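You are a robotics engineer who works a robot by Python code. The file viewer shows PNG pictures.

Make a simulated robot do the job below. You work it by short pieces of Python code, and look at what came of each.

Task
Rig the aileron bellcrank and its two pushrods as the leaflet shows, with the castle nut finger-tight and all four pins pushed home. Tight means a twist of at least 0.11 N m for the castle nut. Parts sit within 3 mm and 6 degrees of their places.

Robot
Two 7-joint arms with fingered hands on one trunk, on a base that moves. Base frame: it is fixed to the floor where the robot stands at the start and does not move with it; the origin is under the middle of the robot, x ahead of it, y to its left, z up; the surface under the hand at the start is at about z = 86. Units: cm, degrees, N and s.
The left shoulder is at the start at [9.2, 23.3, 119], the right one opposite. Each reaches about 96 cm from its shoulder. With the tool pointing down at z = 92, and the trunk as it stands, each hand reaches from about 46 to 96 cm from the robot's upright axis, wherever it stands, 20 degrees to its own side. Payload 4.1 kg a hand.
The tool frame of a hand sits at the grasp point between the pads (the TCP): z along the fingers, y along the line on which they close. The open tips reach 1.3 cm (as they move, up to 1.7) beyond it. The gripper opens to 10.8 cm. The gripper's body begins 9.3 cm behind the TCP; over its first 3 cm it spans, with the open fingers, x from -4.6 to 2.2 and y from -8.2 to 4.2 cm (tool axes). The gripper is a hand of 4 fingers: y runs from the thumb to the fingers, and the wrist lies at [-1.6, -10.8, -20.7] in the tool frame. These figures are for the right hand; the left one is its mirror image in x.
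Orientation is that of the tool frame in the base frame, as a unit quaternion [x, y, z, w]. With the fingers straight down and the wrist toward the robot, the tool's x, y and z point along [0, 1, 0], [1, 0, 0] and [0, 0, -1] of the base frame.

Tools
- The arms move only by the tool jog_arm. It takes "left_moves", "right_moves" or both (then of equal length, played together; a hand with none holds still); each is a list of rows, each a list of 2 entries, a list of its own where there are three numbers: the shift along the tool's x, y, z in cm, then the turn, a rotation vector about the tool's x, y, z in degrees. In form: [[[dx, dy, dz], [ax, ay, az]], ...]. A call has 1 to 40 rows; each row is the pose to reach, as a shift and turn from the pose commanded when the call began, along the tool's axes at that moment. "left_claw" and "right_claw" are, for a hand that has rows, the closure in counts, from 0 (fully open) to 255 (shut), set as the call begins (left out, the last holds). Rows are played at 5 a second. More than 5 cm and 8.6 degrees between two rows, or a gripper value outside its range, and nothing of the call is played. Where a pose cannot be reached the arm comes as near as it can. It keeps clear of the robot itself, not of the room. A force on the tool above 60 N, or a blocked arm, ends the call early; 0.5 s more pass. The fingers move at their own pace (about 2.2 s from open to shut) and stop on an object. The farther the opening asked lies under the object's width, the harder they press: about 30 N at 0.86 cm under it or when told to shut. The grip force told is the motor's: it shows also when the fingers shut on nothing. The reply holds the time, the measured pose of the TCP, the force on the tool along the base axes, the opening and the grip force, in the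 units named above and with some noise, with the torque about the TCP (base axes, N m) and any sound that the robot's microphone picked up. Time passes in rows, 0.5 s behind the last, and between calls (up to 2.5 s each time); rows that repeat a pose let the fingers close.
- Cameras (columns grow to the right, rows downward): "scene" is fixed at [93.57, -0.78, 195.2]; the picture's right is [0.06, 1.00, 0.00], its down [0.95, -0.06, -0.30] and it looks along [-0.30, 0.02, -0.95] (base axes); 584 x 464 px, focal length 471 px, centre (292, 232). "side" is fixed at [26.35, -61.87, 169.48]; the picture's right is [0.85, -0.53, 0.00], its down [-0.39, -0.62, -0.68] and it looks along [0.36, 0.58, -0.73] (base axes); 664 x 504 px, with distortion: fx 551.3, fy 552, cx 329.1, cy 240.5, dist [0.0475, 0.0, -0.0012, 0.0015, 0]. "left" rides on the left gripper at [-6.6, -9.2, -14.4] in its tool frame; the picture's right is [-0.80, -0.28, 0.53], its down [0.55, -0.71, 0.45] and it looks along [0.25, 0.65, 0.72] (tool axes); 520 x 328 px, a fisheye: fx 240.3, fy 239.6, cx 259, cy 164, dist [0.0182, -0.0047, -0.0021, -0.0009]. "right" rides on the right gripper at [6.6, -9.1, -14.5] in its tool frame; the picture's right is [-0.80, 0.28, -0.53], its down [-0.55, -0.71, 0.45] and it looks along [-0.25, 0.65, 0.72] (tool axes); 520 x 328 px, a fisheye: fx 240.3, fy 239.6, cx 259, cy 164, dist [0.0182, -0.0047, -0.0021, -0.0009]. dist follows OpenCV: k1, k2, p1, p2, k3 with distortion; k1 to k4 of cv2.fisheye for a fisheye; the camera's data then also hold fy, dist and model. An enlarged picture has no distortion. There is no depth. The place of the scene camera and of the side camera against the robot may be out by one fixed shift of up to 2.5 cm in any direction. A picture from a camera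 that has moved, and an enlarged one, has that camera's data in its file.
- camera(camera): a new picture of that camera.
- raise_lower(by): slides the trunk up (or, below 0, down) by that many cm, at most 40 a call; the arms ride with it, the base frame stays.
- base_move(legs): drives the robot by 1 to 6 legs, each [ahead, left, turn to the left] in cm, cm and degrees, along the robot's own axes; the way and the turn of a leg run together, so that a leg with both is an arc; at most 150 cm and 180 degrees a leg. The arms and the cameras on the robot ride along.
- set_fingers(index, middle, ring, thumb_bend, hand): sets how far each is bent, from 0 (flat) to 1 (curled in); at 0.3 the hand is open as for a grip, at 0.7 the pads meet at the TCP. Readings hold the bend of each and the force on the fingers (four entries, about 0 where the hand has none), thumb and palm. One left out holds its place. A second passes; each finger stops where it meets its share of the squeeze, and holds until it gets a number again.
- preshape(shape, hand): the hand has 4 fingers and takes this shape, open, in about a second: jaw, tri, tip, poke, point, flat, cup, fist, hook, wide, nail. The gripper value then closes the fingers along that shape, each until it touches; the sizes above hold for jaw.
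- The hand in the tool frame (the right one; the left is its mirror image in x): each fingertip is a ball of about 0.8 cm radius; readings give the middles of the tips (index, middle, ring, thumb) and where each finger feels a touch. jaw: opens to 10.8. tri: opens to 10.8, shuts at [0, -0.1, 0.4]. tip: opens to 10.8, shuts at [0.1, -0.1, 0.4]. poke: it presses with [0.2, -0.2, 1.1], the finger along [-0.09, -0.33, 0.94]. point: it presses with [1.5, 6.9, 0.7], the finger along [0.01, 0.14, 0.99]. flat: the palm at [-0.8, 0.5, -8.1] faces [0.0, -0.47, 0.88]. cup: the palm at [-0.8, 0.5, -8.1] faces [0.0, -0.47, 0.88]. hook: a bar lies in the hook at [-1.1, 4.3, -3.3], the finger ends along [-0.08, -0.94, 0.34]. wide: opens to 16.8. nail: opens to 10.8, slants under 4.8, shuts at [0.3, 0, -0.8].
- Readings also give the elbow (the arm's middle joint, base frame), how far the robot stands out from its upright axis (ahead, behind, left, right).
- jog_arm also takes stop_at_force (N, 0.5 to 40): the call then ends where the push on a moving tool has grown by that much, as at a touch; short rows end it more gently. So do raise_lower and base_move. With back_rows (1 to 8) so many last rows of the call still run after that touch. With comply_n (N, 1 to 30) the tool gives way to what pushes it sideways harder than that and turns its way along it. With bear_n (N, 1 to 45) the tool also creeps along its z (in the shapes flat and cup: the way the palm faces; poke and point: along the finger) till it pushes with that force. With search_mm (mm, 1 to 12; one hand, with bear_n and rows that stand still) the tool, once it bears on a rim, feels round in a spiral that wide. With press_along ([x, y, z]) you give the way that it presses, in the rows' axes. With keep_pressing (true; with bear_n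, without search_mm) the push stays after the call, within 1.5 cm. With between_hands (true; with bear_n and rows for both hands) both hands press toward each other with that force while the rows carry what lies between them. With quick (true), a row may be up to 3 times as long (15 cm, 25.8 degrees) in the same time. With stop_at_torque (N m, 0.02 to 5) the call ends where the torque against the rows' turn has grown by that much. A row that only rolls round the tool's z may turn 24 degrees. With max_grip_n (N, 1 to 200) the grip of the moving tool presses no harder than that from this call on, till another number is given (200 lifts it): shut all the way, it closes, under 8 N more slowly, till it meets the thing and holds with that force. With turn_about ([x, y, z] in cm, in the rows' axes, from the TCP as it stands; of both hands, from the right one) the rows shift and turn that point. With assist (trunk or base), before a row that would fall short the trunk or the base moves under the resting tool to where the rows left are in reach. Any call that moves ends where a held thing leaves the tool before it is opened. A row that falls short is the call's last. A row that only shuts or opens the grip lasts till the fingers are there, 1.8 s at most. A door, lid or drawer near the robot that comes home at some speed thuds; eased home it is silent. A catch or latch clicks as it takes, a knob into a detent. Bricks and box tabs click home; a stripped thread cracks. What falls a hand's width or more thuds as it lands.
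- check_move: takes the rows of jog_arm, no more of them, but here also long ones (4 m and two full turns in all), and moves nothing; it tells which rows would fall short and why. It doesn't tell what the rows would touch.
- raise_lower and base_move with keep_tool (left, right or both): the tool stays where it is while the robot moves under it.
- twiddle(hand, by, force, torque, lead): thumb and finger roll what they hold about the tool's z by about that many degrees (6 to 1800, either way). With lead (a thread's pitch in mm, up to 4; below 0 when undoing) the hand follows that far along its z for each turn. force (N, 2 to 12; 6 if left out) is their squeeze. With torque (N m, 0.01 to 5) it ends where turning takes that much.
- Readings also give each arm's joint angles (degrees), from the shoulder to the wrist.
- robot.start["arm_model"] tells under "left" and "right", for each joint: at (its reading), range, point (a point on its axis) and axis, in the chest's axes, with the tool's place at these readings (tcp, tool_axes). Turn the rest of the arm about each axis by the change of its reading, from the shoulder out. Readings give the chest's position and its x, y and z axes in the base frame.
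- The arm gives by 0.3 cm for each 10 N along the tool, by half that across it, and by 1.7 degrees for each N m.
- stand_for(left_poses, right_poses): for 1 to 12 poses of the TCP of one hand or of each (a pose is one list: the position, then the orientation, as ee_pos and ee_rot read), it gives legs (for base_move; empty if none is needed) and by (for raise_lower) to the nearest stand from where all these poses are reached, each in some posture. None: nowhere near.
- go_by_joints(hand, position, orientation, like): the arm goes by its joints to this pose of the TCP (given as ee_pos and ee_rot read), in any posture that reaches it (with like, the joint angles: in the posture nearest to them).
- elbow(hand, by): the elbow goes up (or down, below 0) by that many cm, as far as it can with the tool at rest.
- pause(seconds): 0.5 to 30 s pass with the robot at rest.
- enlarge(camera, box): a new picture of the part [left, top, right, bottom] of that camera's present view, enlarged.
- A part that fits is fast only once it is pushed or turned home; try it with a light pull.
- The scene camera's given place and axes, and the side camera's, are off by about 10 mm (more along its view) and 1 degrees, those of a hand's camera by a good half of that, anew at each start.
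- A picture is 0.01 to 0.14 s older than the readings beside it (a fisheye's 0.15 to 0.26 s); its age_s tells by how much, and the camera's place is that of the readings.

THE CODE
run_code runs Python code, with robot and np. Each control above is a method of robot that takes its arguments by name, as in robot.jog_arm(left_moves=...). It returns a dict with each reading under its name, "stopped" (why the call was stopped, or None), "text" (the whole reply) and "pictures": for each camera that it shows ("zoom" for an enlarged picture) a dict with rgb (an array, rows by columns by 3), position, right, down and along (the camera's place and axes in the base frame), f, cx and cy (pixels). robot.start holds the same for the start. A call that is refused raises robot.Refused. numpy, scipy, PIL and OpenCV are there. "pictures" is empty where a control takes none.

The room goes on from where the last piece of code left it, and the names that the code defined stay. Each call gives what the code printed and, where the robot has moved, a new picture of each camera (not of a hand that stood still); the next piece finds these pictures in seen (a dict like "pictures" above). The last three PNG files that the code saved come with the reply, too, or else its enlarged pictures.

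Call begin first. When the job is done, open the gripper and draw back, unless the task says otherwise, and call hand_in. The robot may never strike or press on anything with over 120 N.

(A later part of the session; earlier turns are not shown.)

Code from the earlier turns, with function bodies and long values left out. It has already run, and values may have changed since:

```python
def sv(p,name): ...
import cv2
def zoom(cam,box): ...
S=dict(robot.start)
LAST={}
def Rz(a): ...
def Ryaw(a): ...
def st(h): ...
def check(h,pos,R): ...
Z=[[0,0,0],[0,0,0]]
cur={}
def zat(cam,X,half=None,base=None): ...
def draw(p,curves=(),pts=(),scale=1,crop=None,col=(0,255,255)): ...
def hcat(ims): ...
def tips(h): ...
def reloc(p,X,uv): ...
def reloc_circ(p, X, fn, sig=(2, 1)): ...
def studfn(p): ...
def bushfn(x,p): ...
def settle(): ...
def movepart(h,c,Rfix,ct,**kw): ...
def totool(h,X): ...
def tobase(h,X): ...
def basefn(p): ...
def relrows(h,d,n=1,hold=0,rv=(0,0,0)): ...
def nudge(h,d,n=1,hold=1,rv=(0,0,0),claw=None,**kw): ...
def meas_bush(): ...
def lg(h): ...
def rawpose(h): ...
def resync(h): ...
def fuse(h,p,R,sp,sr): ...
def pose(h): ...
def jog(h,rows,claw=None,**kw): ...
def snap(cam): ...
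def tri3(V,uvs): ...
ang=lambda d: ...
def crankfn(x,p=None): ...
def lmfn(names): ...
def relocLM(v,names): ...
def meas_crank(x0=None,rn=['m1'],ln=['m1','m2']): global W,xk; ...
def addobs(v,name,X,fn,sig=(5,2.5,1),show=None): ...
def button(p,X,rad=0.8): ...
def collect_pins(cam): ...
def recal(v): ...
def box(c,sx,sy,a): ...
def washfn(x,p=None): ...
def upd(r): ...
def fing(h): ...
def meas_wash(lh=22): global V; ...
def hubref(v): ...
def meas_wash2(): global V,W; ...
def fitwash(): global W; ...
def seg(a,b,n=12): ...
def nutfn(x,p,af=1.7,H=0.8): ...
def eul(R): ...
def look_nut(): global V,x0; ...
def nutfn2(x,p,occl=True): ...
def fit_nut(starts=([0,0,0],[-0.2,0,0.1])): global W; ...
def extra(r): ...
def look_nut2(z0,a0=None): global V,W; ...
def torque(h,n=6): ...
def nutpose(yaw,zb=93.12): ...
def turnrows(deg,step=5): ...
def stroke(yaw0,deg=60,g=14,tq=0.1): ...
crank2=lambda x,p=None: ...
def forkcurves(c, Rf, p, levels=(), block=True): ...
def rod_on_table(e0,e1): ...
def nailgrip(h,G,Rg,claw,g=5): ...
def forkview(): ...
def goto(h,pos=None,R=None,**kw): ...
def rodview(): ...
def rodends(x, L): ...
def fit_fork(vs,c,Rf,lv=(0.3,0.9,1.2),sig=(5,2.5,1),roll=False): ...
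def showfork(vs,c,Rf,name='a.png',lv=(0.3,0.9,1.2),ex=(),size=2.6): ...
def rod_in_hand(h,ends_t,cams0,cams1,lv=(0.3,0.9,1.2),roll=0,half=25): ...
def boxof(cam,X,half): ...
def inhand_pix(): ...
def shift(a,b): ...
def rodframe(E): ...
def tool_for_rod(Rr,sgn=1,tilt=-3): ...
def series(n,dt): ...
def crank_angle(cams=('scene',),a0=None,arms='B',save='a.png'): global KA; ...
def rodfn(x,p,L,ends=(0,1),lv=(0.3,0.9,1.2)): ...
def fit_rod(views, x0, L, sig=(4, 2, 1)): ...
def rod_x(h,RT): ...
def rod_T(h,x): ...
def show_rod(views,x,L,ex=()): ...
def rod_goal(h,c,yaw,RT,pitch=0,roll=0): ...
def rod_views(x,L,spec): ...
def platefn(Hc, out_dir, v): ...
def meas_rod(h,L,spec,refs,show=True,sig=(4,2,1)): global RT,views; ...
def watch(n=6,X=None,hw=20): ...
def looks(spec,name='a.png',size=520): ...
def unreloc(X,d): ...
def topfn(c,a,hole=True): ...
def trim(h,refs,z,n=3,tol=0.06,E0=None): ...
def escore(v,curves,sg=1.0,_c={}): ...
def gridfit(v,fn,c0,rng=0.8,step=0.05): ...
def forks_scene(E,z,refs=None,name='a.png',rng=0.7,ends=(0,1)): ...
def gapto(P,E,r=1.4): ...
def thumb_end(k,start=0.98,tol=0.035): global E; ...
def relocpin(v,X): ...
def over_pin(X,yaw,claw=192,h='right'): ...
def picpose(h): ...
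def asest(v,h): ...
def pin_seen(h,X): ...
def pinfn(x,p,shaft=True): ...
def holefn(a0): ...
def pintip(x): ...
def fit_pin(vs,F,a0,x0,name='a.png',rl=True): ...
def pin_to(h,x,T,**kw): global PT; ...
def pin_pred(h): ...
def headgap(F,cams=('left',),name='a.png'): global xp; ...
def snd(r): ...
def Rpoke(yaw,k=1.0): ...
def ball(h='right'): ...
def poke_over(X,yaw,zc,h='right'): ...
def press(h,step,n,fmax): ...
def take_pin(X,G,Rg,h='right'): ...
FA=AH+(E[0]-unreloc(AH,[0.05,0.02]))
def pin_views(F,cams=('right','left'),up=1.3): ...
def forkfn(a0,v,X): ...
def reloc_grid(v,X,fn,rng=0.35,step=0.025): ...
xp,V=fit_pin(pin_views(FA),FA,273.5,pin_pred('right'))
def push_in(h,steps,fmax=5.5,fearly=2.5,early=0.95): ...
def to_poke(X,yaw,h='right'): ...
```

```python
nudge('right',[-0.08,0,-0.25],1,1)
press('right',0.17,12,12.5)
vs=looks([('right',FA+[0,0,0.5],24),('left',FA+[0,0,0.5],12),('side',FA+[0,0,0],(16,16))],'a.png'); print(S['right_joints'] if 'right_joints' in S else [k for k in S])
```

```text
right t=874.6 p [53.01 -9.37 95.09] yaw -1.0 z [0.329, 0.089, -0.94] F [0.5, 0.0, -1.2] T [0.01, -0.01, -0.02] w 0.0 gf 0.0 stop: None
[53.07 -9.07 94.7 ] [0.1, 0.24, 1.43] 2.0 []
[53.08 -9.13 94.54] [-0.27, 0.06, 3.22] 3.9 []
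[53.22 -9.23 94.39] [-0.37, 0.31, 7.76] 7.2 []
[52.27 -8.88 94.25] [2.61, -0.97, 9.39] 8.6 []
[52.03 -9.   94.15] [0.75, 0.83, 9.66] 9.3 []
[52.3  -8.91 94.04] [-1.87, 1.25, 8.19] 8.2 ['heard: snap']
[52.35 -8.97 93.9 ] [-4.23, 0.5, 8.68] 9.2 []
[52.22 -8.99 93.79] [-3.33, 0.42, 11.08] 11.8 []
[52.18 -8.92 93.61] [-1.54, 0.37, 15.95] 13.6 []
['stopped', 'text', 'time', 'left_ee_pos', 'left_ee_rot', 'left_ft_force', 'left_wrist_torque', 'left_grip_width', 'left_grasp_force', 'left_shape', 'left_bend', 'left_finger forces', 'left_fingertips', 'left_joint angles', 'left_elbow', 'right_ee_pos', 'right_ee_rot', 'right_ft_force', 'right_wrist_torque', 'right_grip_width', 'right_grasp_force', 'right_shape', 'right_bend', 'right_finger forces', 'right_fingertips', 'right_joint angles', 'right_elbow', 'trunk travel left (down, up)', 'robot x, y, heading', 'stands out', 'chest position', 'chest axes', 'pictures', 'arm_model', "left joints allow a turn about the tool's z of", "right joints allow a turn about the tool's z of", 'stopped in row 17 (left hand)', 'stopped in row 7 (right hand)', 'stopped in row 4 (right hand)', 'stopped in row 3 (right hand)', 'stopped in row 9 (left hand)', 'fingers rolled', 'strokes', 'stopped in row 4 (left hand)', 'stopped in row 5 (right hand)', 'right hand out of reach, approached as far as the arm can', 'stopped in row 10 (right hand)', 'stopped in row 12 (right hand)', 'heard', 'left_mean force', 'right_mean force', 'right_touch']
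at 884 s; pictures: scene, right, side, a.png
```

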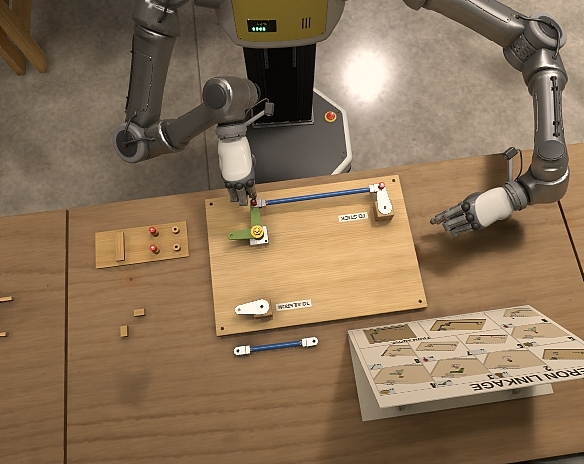

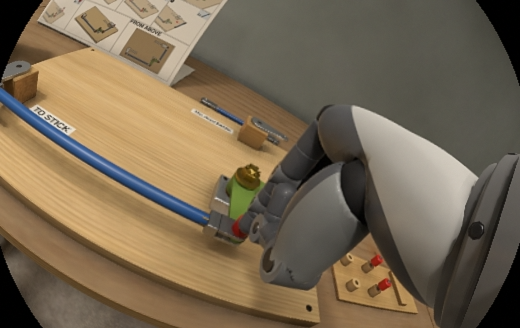

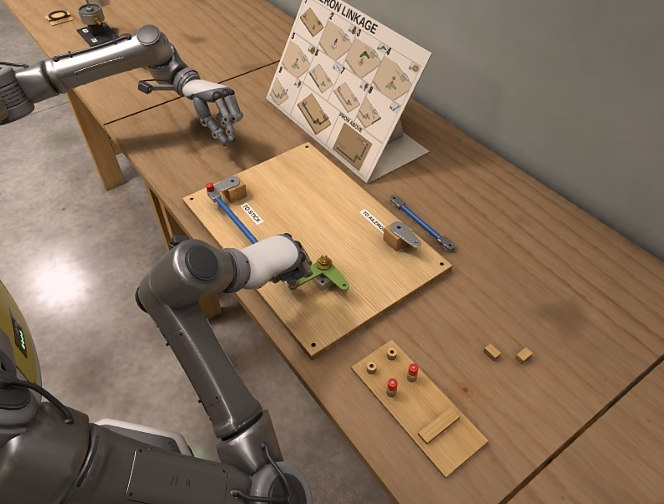

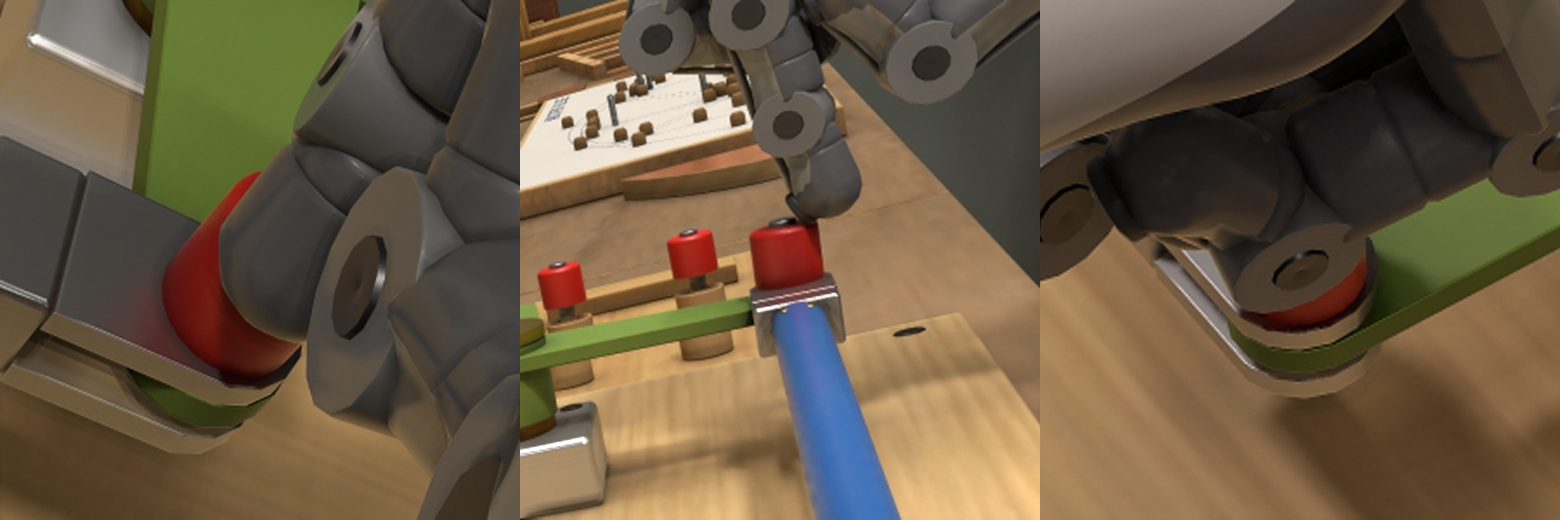

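```python
nudge('right',[0,0,1.5],2,0); nudge('right',[0,0,7],3,1)
print(S['right_joint angles'],S['right_elbow'],S['left_joint angles'],S['left_elbow'])
vs=looks([('right',FA+[0,0,0.5],22),('left',FA+[0,0,0.5],12),('side',FA+[0,0,0],(16,16))],'a.png')
crank_angle(('scene',),arms='B',save='c.png')
```

```text
right t=884.8 p [52.89 -9.38 95.3 ] yaw -1.0 z [0.331, 0.092, -0.939] F [0.3, 0.7, 0.0] T [0.03, 0.0, 0.02] w 0.0 gf 0.1 stop: None
  [resync right: off by [ 0.18 -0.09 -4.35], 0.2 deg]
right t=885.7 p [53.07 -9.47 97.95] yaw -1.0 z [0.334, 0.092, -0.938] F [0.3, -0.4, -0.1] T [0.02, 0.0, -0.03] w 0.0 gf 0.1 stop: None
[40.1, 26.3, -44.0, 144.4, 2.7, -115.7, 63.8] [34.49, -35.43, 89.0] [29.9, 69.1, -19.3, 91.3, 140.5, -59.9, -48.8] [23.2, 57.92, 103.71]
crank angle [3.62]
at 886 s; pictures: scene, right, side, a.png, c.png
```

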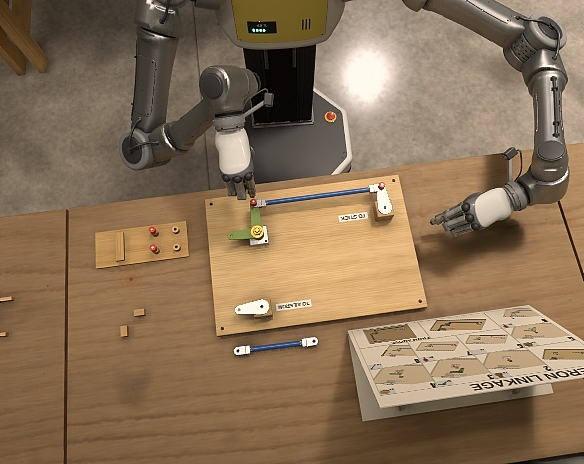

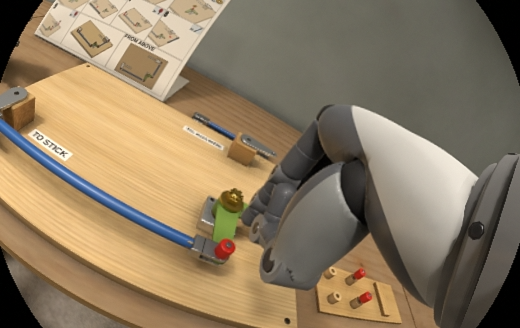

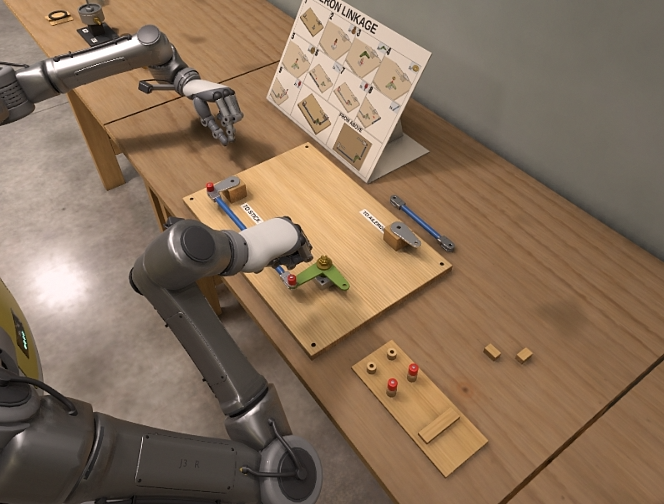

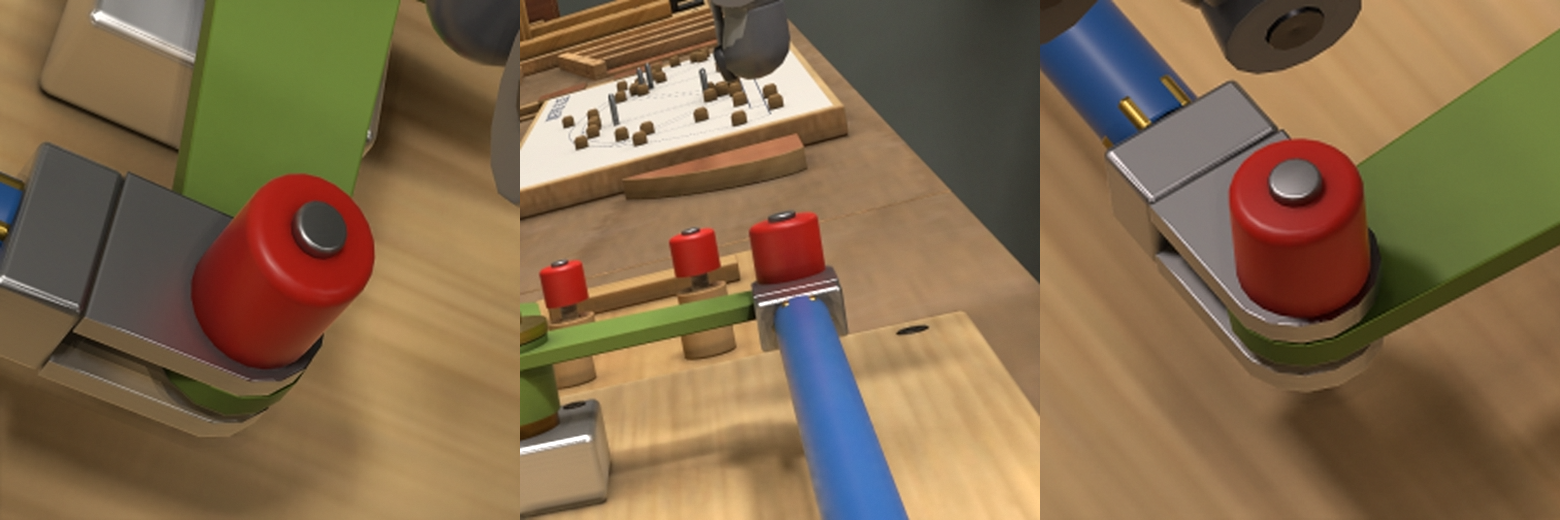

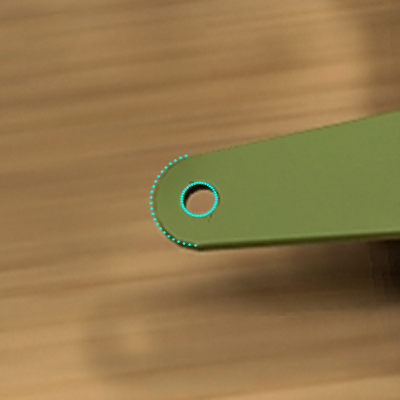

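```python
print(snd(LAST))
r=upd(robot.elbow(hand='right',by=25)); print(snd(r)); resync('right'); st('right'); print(S['right_joint angles'],S['right_elbow'])
print(check('right',[56,-14,103],Ryaw(0)))
```

```text
['right hand out of reach, approached as far as the arm can: row 2 (row 2: joint 4, 6 at its end (1 is at the shoulder); short by 1.8 cm and 0.0 degrees)']
['right hand out of reach, approached as far as the arm can: row 1']
right t=886.1 p [53.09 -9.44 97.92] yaw -0.9 z [0.334, 0.089, -0.938] F [-0.6, 0.3, -0.5] T [-0.04, 0.02, 0.02] w 0.0 gf 0.1 stop: None
[40.1, 26.3, -44.1, 144.4, 2.7, -115.7, 63.8] [34.49, -35.43, 89.0]
right hand would fall short: row 1 (row 1: joint 4, 6 at its end (1 is at the shoulder); short by 7.1 cm and 19.0 degrees; another posture of the arm reaches the last pose; with assist the robot looks for a place from which the rows are in reach)
right fingertips at the last pose, as now bent (base frame): [[55.9, -13.7, 102.6], [55.5, -14.9, 108.0], [55.1, -16.7, 108.9], [55.5, -13.4, 107.3]]
at 886 s; pictures: scene, side
```

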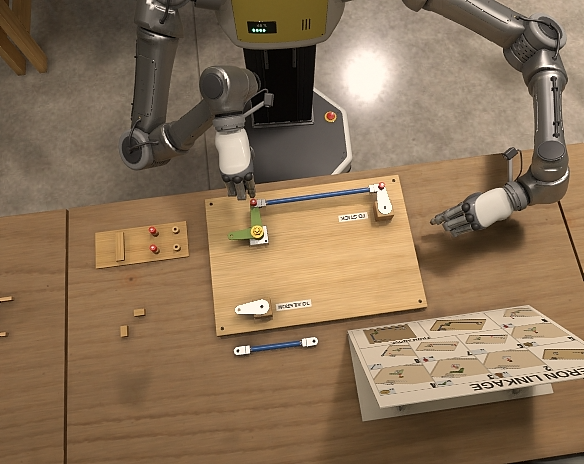

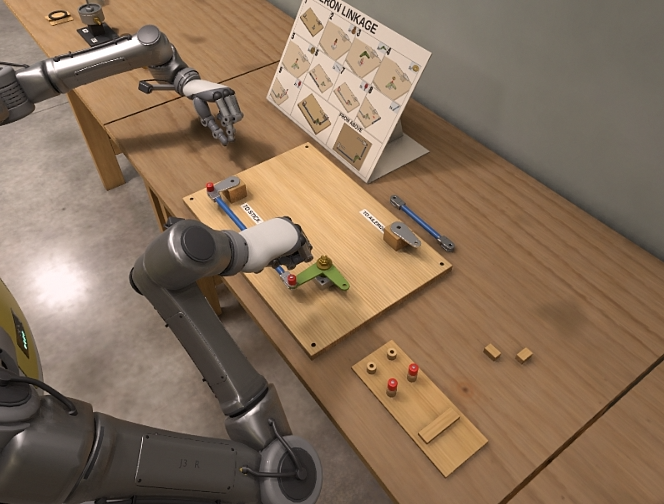

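```python
print(S['chest position'],S['trunk travel left (down, up)'])
r=upd(robot.raise_lower(by=10)); resync('right'); resync('left'); st('right'); st('left')
p,R=pose('right')
for d in ([8,0,-2],[10,0,-4],[8,-5,-3]): print(d,check('right',p+d,R)[:200])
```

```text
[0.42, 0.13, 113.51] [-64.4, 29.6]
right t=887.9 p [ 53.07  -9.45 107.86] yaw -1.0 z [0.334, 0.089, -0.938] F [-0.7, -0.4, 1.0] T [0.04, 0.0, -0.04] w 0.0 gf 0.0 stop: None
left t=887.9 p [ 61.08  31.98 103.82] yaw -52.3 z [-0.003, -0.669, -0.743] F [0.3, -1.0, 0.5] T [-0.01, 0.03, -0.02] w 0.53 gf 0.1 stop: None
[8, 0, -2] every row is in reach
right fingertips at the last pose, as now bent (base frame): [[61.1, -9.1, 105.6], [59.0, -10.8, 110.4], [58.3, -12.7, 111.0], [59.2, -9.2, 109.9]]
[10, 0, -4] every row is in reach
right fingertips at the last pose, as now bent (base frame): [[63.1, -9.1, 103.6], [61.0, -10.8, 108.4], [60.3, -12.7, 109.0], [61.2, -9.2, 107.9]]
[8, -5, -3] every row is in reach
right fingertips at the last pose, as now bent (base frame): [[61.1, -14.1, 104.6], [59.0, -15.8, 109.4], [58.3, -17.7, 110.0], [59.2, -14.2, 108.9]]
at 888 s; pictures: scene, right, left, side
```

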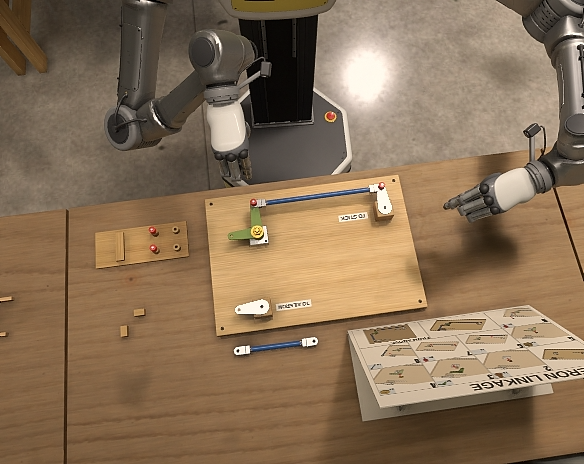

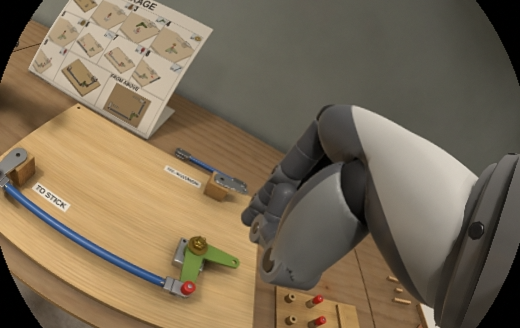

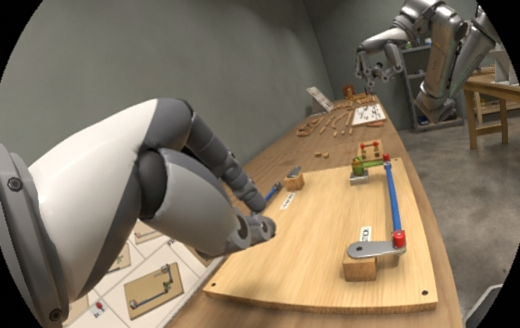

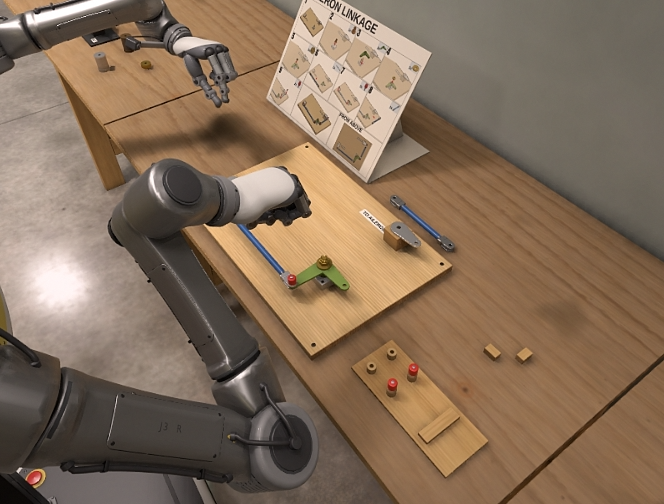

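```python
nudge('right',[10,0,-1],5,1); print(S['right_joint angles'],S['right_elbow'])
r=upd(robot.elbow(hand='right',by=30)); print(snd(r)); resync('right'); st('right'); print(S['right_joint angles'],S['right_elbow'])
```

```text
right t=889.5 p [ 63.04  -9.4  106.85] yaw -1.0 z [0.334, 0.089, -0.938] F [-0.4, -0.3, -0.3] T [0.01, 0.01, 0.02] w 0.0 gf 0.0 stop: None
[42.0, 27.5, -39.0, 127.7, 7.0, -99.9, 60.1] [35.83, -36.5, 100.29]
[]
right t=891.4 p [ 63.08  -9.43 106.8 ] yaw -1.0 z [0.335, 0.09, -0.938] F [-0.6, 0.9, -0.1] T [-0.01, 0.0, -0.01] w 0.0 gf 0.0 stop: None
[87.9, 58.2, -97.5, 132.2, 22.6, -75.9, 114.4] [40.45, -45.34, 130.54]
at 891 s; pictures: scene, right, side
```

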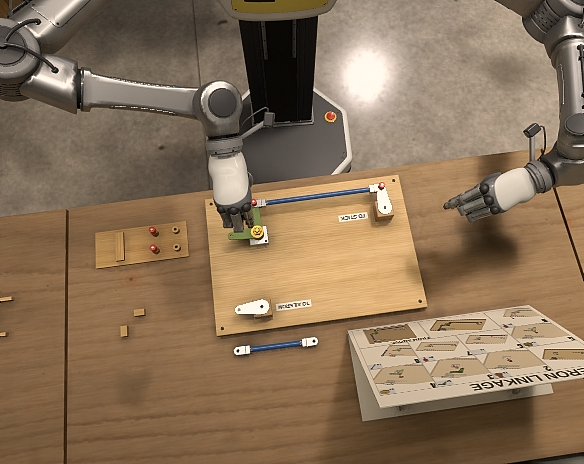

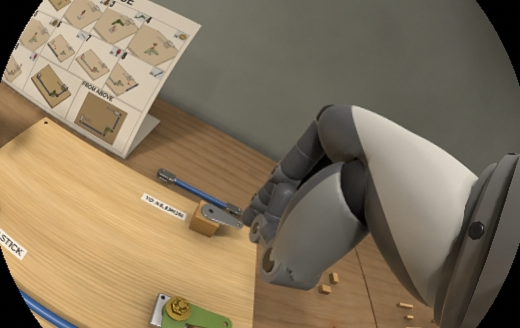

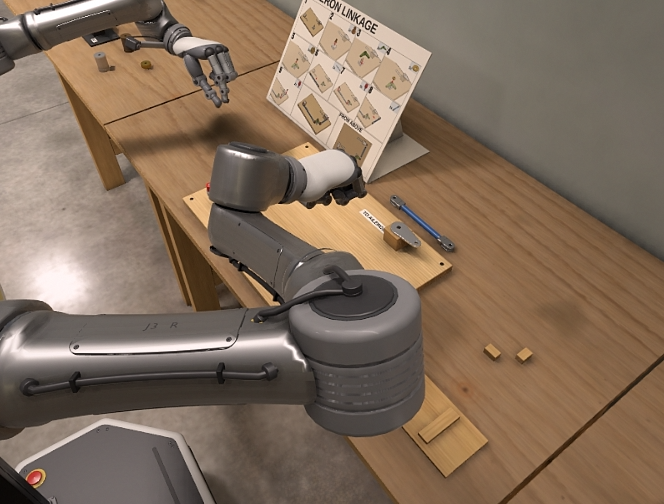

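```python
goto('right',[70,-18,113],Ryaw(0),step=3,hold=1)
r=upd(robot.raise_lower(by=-10)); resync('right'); resync('left'); st('right'); st('left'); print(S['right_joint angles'],S['right_elbow'])
snap('scene'); snap('side')
a=zoom('scene',[350,300,584,420])['rgb'][::-1,::-1]; sv(cv2.resize(np.ascontiguousarray(a),None,fx=2,fy=2,interpolation=cv2.INTER_CUBIC),'a.png')
s0=robot.start['pictures']; sv(hcat([s0['side']['rgb'],cur['side']['rgb']]),'b.png')
sv(hcat([s0['scene']['rgb'],cur['scene']['rgb']]),'c.png')
```

```text
right t=892.8 p [ 69.97 -17.91 113.06] yaw 0.3 z [-0.009, -0.001, -1.0] F [0.8, 0.0, 0.6] T [0.03, -0.01, 0.03] w 0.0 gf 0.0 stop: None
right t=894.6 p [ 69.91 -17.85 103.26] yaw 0.2 z [-0.004, -0.004, -1.0] F [-0.1, 0.5, 0.3] T [-0.01, -0.02, -0.02] w 0.0 gf 0.1 stop: None
left t=894.6 p [60.95 31.99 94.13] yaw -52.4 z [-0.002, -0.669, -0.743] F [0.1, -0.7, -0.3] T [-0.04, -0.02, 0.0] w 0.53 gf 0.0 stop: None
[101.1, 63.6, -95.5, 112.9, 67.2, -62.1, 79.5] [37.28, -45.97, 128.7]
at 895 s; pictures: scene, right, left, side, a.png, b.png, c.png
```

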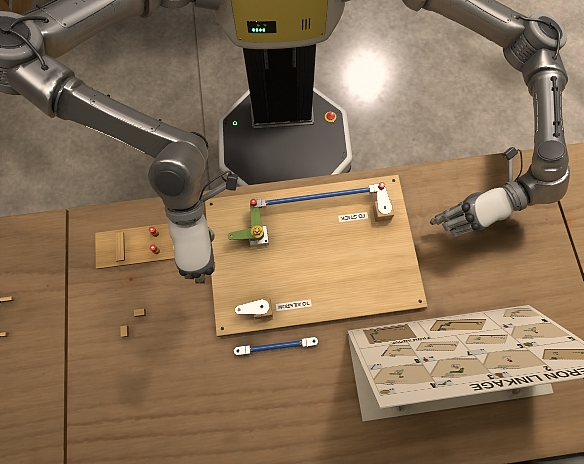

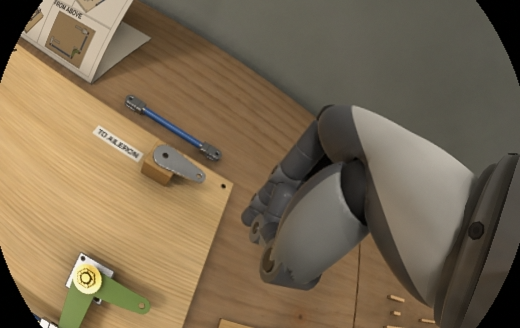

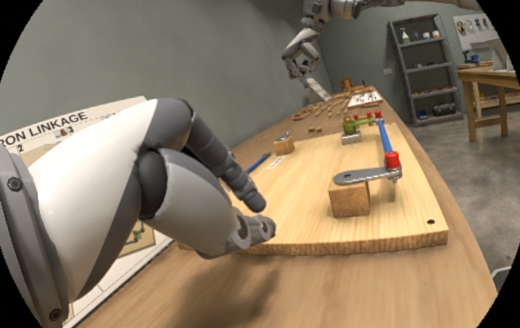

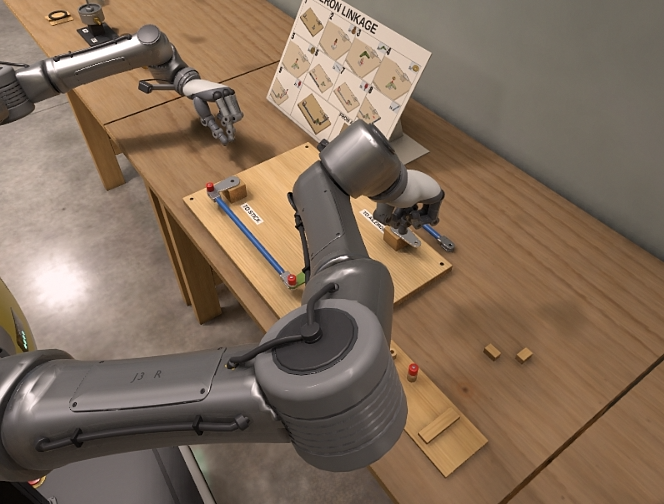

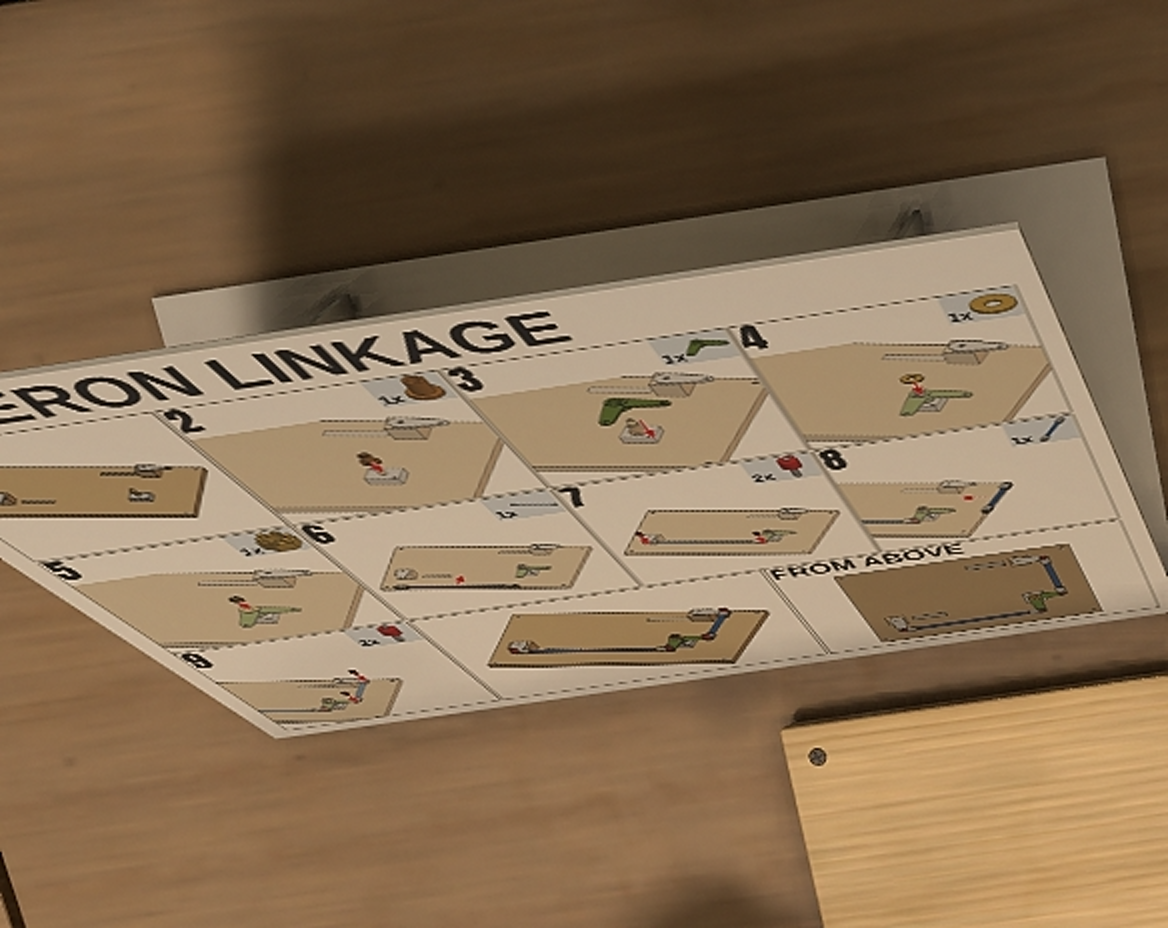

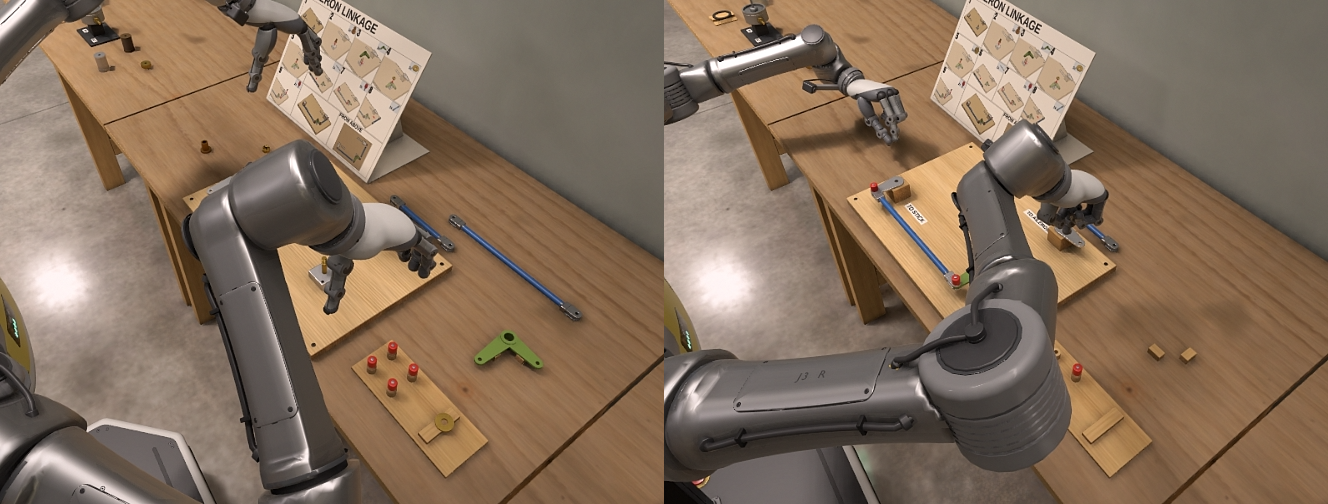

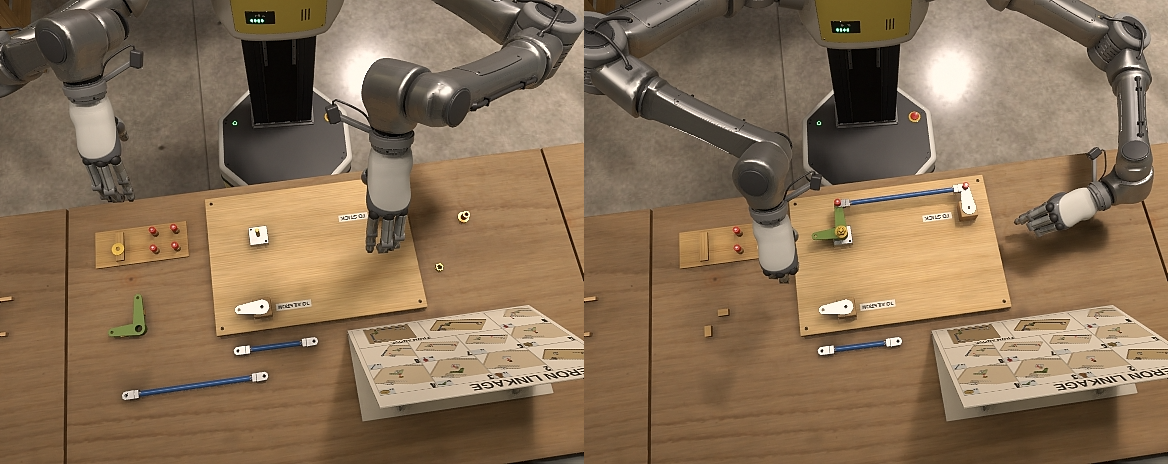

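```python
upd(robot.preshape(shape='nail',hand='right'))
goto('right',[66,-2,100],Ryaw(0),step=3,hold=4,claw=200,max_grip_n=10); upd(robot.pause(seconds=0.5)); fing('right')
snap('left'); p,R=pose('right'); v=zat('left',p+[0,0,3],45)
cv_=[seg(p+R@[0,y,1],p+R@[0,y,-9],21) for y in range(-6,7,2)]+[seg(p+R@[0,-6,z],p+R@[0,6,z],25) for z in (0.1,-1.7,-5.8)]
sv(draw(v,cv_,scale=2),'a.png')
xs=rod_on_table([85.95,-14.75],[85.0,2.2])
```

```text
right t=898.2 p [66.06 -1.88 99.98] yaw -0.2 z [0.002, 0.002, -1.0] F [0.6, -0.2, 0.8] T [0.03, 0.01, 0.04] w 2.33 gf 0.0 stop: None
nail w 2.47 bend [0.7, 0.93, 0.95, 0.3] tips [[0.16, 1.98, -0.81], [-0.86, -0.43, -5.17], [0.01, -1.94, -0.85]] ff [0.1, 0.1, 0.1, 0.0, 0.0, 0.0] touch None mean [0.36, -0.4, 0.35]
[array([ 85.95, -14.76]), array([85.14,  2.22])] 16.997452204026338 92.72571280298224
at 899 s; pictures: scene, right, side, a.png, rod.png
```

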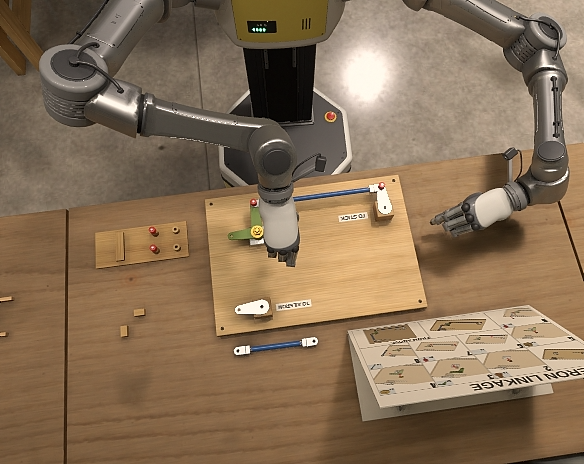

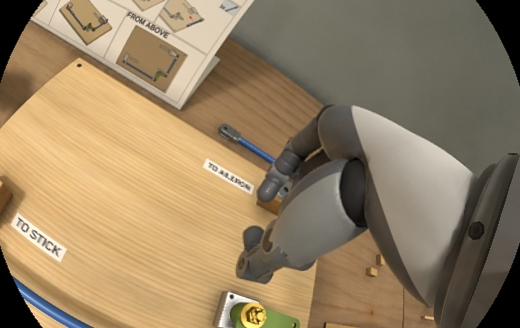

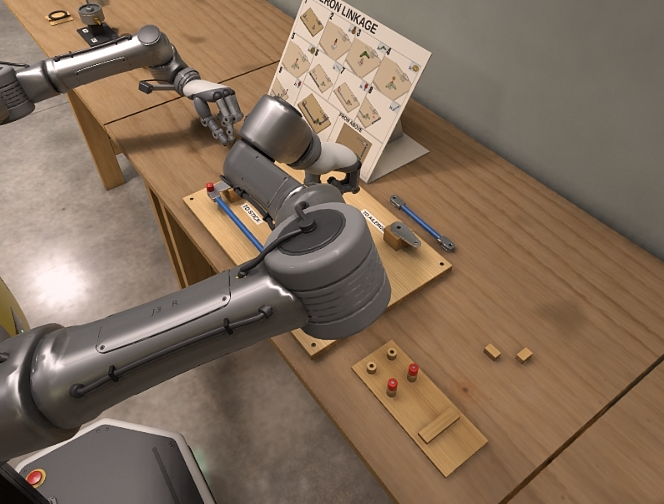

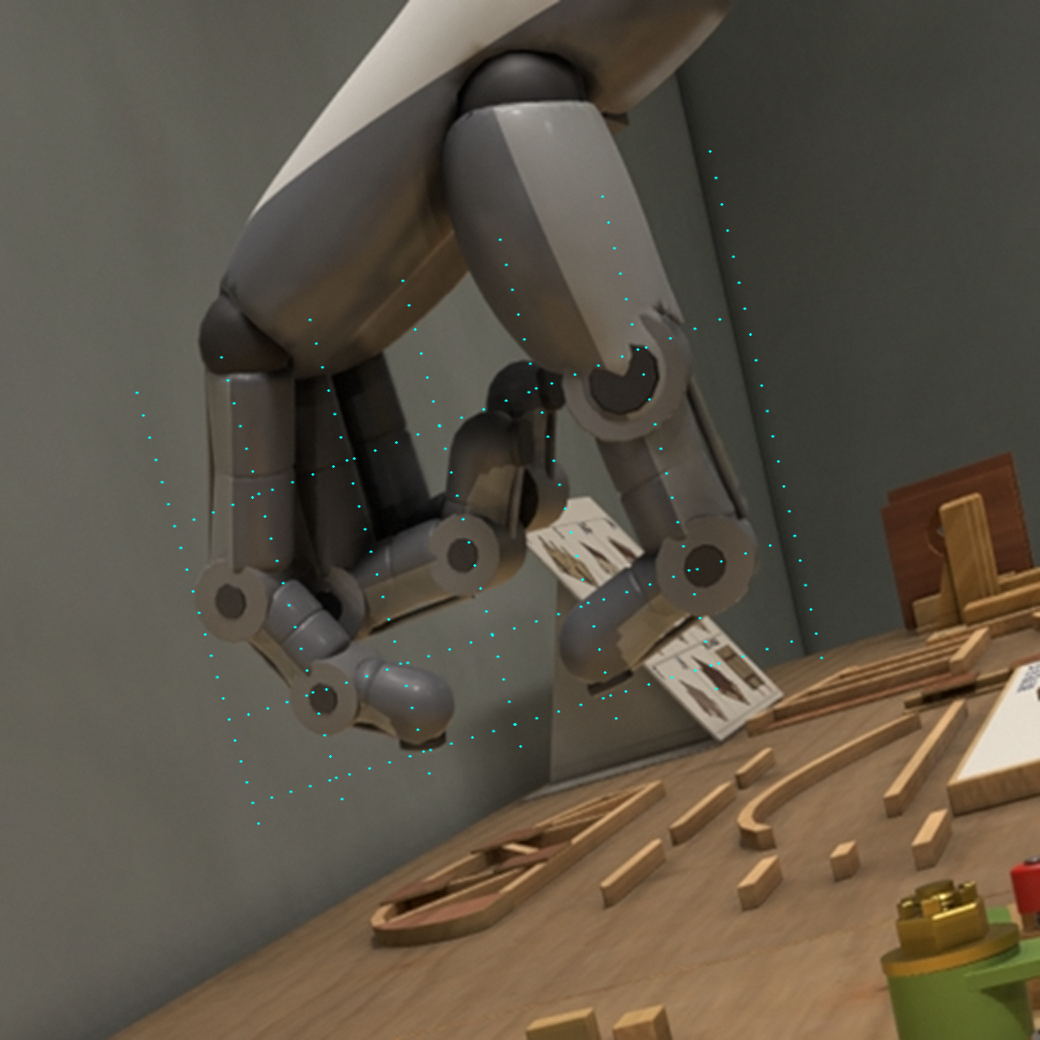

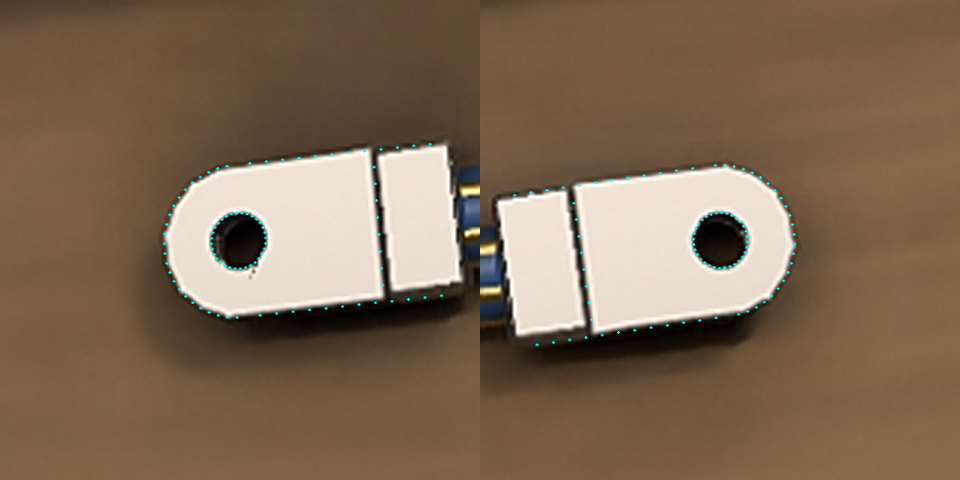

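```python
upd(robot.preshape(shape='tri',hand='right'))
M=np.r_[(xs[0]+xs[1])/2,86.6]; ya=ang(xs[1]-xs[0])-90; Rg=Ryaw(ya); ex=Rz(ya)[:,0]
G=M+0.25*ex+Rz(ya)[:,1]*0.05; G[2]=87.55
print(check('right',G+2.6*ex,Rg)[:120])
goto('right',[G[0],G[1],100],Rg,step=3,hold=0,claw=200,quiet=True)
goto('right',G+[0,0,3.0],Rg,step=2,hold=3); fing('right')
vs=looks([('right',M,30),('left',M+[0,0,1.5],18),('scene',M,(25,25))],'a.png')
```

```text
every row is in reach
right fingertips at the last pose, as now bent (base frame): [[94.3, -5.0, 87.1], [93.8, -6.8, 87.
right t=903.2 p [85.81 -6.25 90.47] yaw 2.7 z [0.003, -0.002, -1.0] F [-0.5, -0.1, 0.3] T [0.01, 0.0, -0.01] w 2.39 gf 0.1 stop: None
tri w 2.39 bend [0.62, 0.62, 0.95, 0.61] tips [[0.9, 1.92, 0.43], [-1.05, 1.9, 0.35], [-0.07, -2.15, 0.29]] ff [0.0, 0.1, 0.0, 0.0, 0.0, 0.0] touch None mean [-0.11, 0.06, -0.11]
at 903 s; pictures: scene, right, side, a.png
```

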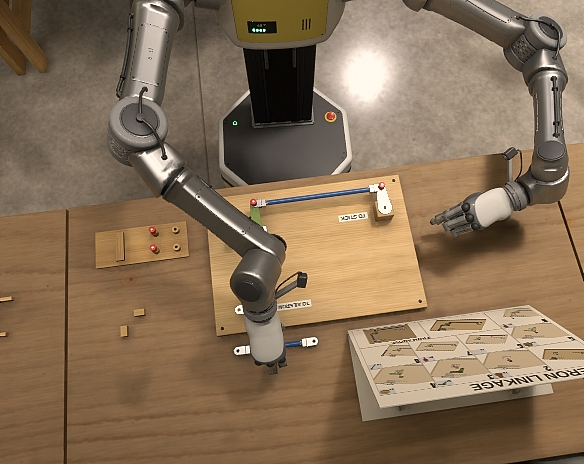

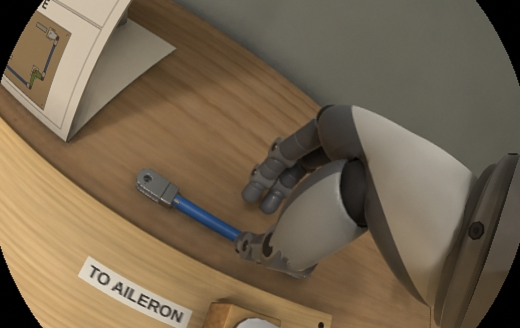

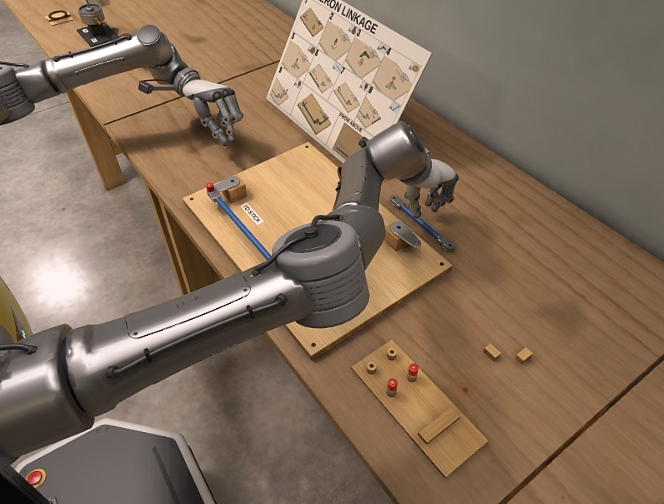

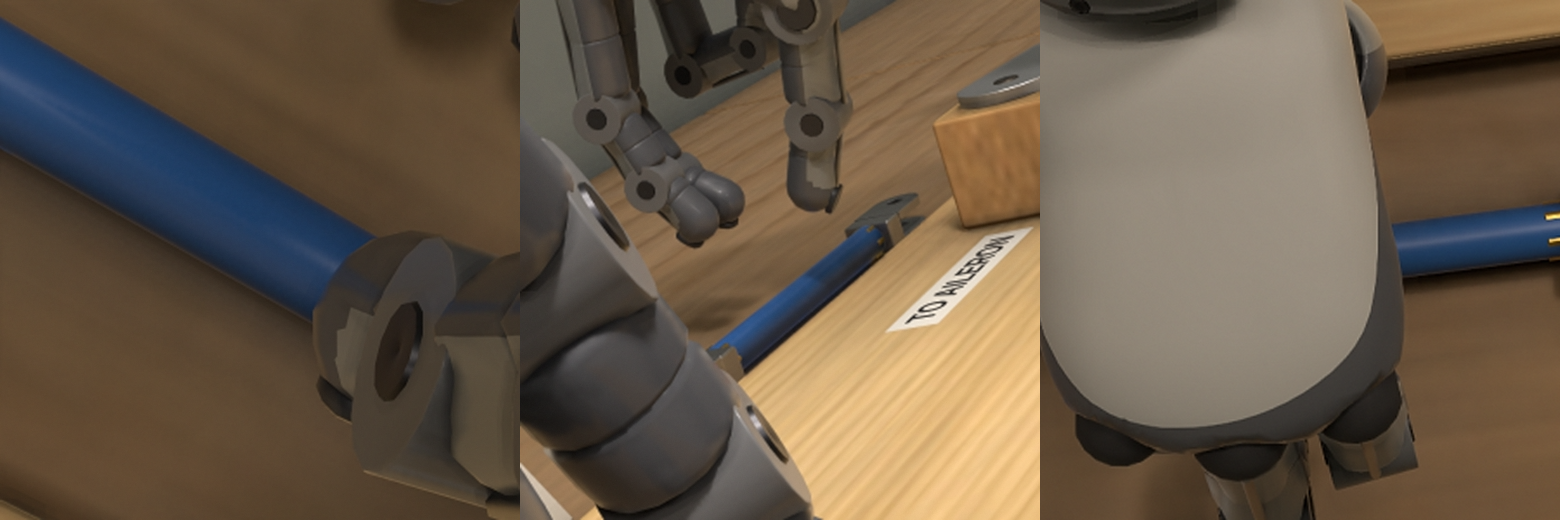

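```python
goto('right',G,Rg,step=0.5,hold=1,stop_at_force=4); fing('right')
if not LAST['stopped']:
    nudge('right',3.3*ex,11,1,stop_at_force=6); fing('right')
    nudge('right',-0.5*ex,1,0); nudge('right',[0,0,5],3,1)
    xs=rod_on_table(xs[0]+2.3*ex[:2],xs[1]+2.3*ex[:2])
```

```text
right t=905.5 p [85.79 -6.2  87.59] yaw 2.7 z [0.001, -0.001, -1.0] F [0.2, 0.2, 0.5] T [0.0, -0.03, -0.01] w 2.39 gf 0.1 stop: None
tri w 2.39 bend [0.62, 0.62, 0.95, 0.61] tips [[0.9, 1.92, 0.43], [-1.05, 1.9, 0.35], [-0.07, -2.15, 0.29]] ff [0.1, 0.0, 0.0, 0.0, 0.1, 0.0] touch None mean None
right t=908.1 p [89.12 -6.02 87.61] yaw 2.7 z [0.001, -0.001, -1.0] F [-0.7, -0.4, -0.4] T [0.0, -0.01, -0.01] w 2.38 gf 0.0 stop: None
tri w 2.38 bend [0.62, 0.62, 0.95, 0.61] tips [[0.9, 1.92, 0.43], [-1.05, 1.9, 0.35], [-0.04, -1.99, 0.27]] ff [0.0, 0.0, 0.1, 0.1, 0.4, 0.0] touch None mean None
right t=908.8 p [88.61 -6.04 87.59] yaw 2.7 z [0.002, -0.001, -1.0] F [-0.1, 0.4, 0.0] T [0.02, -0.01, -0.02] w 2.37 gf 0.2 stop: None
right t=909.8 p [88.59 -6.03 92.64] yaw 2.7 z [0.002, -0.0, -1.0] F [-1.3, 0.3, 0.0] T [0.02, -0.04, 0.0] w 2.37 gf 0.1 stop: None
[array([ 88.13, -14.53]), array([87.37,  2.37])] 16.91197103567424 92.58058783551992
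at 910 s; pictures: scene, right, side, rod.png
```

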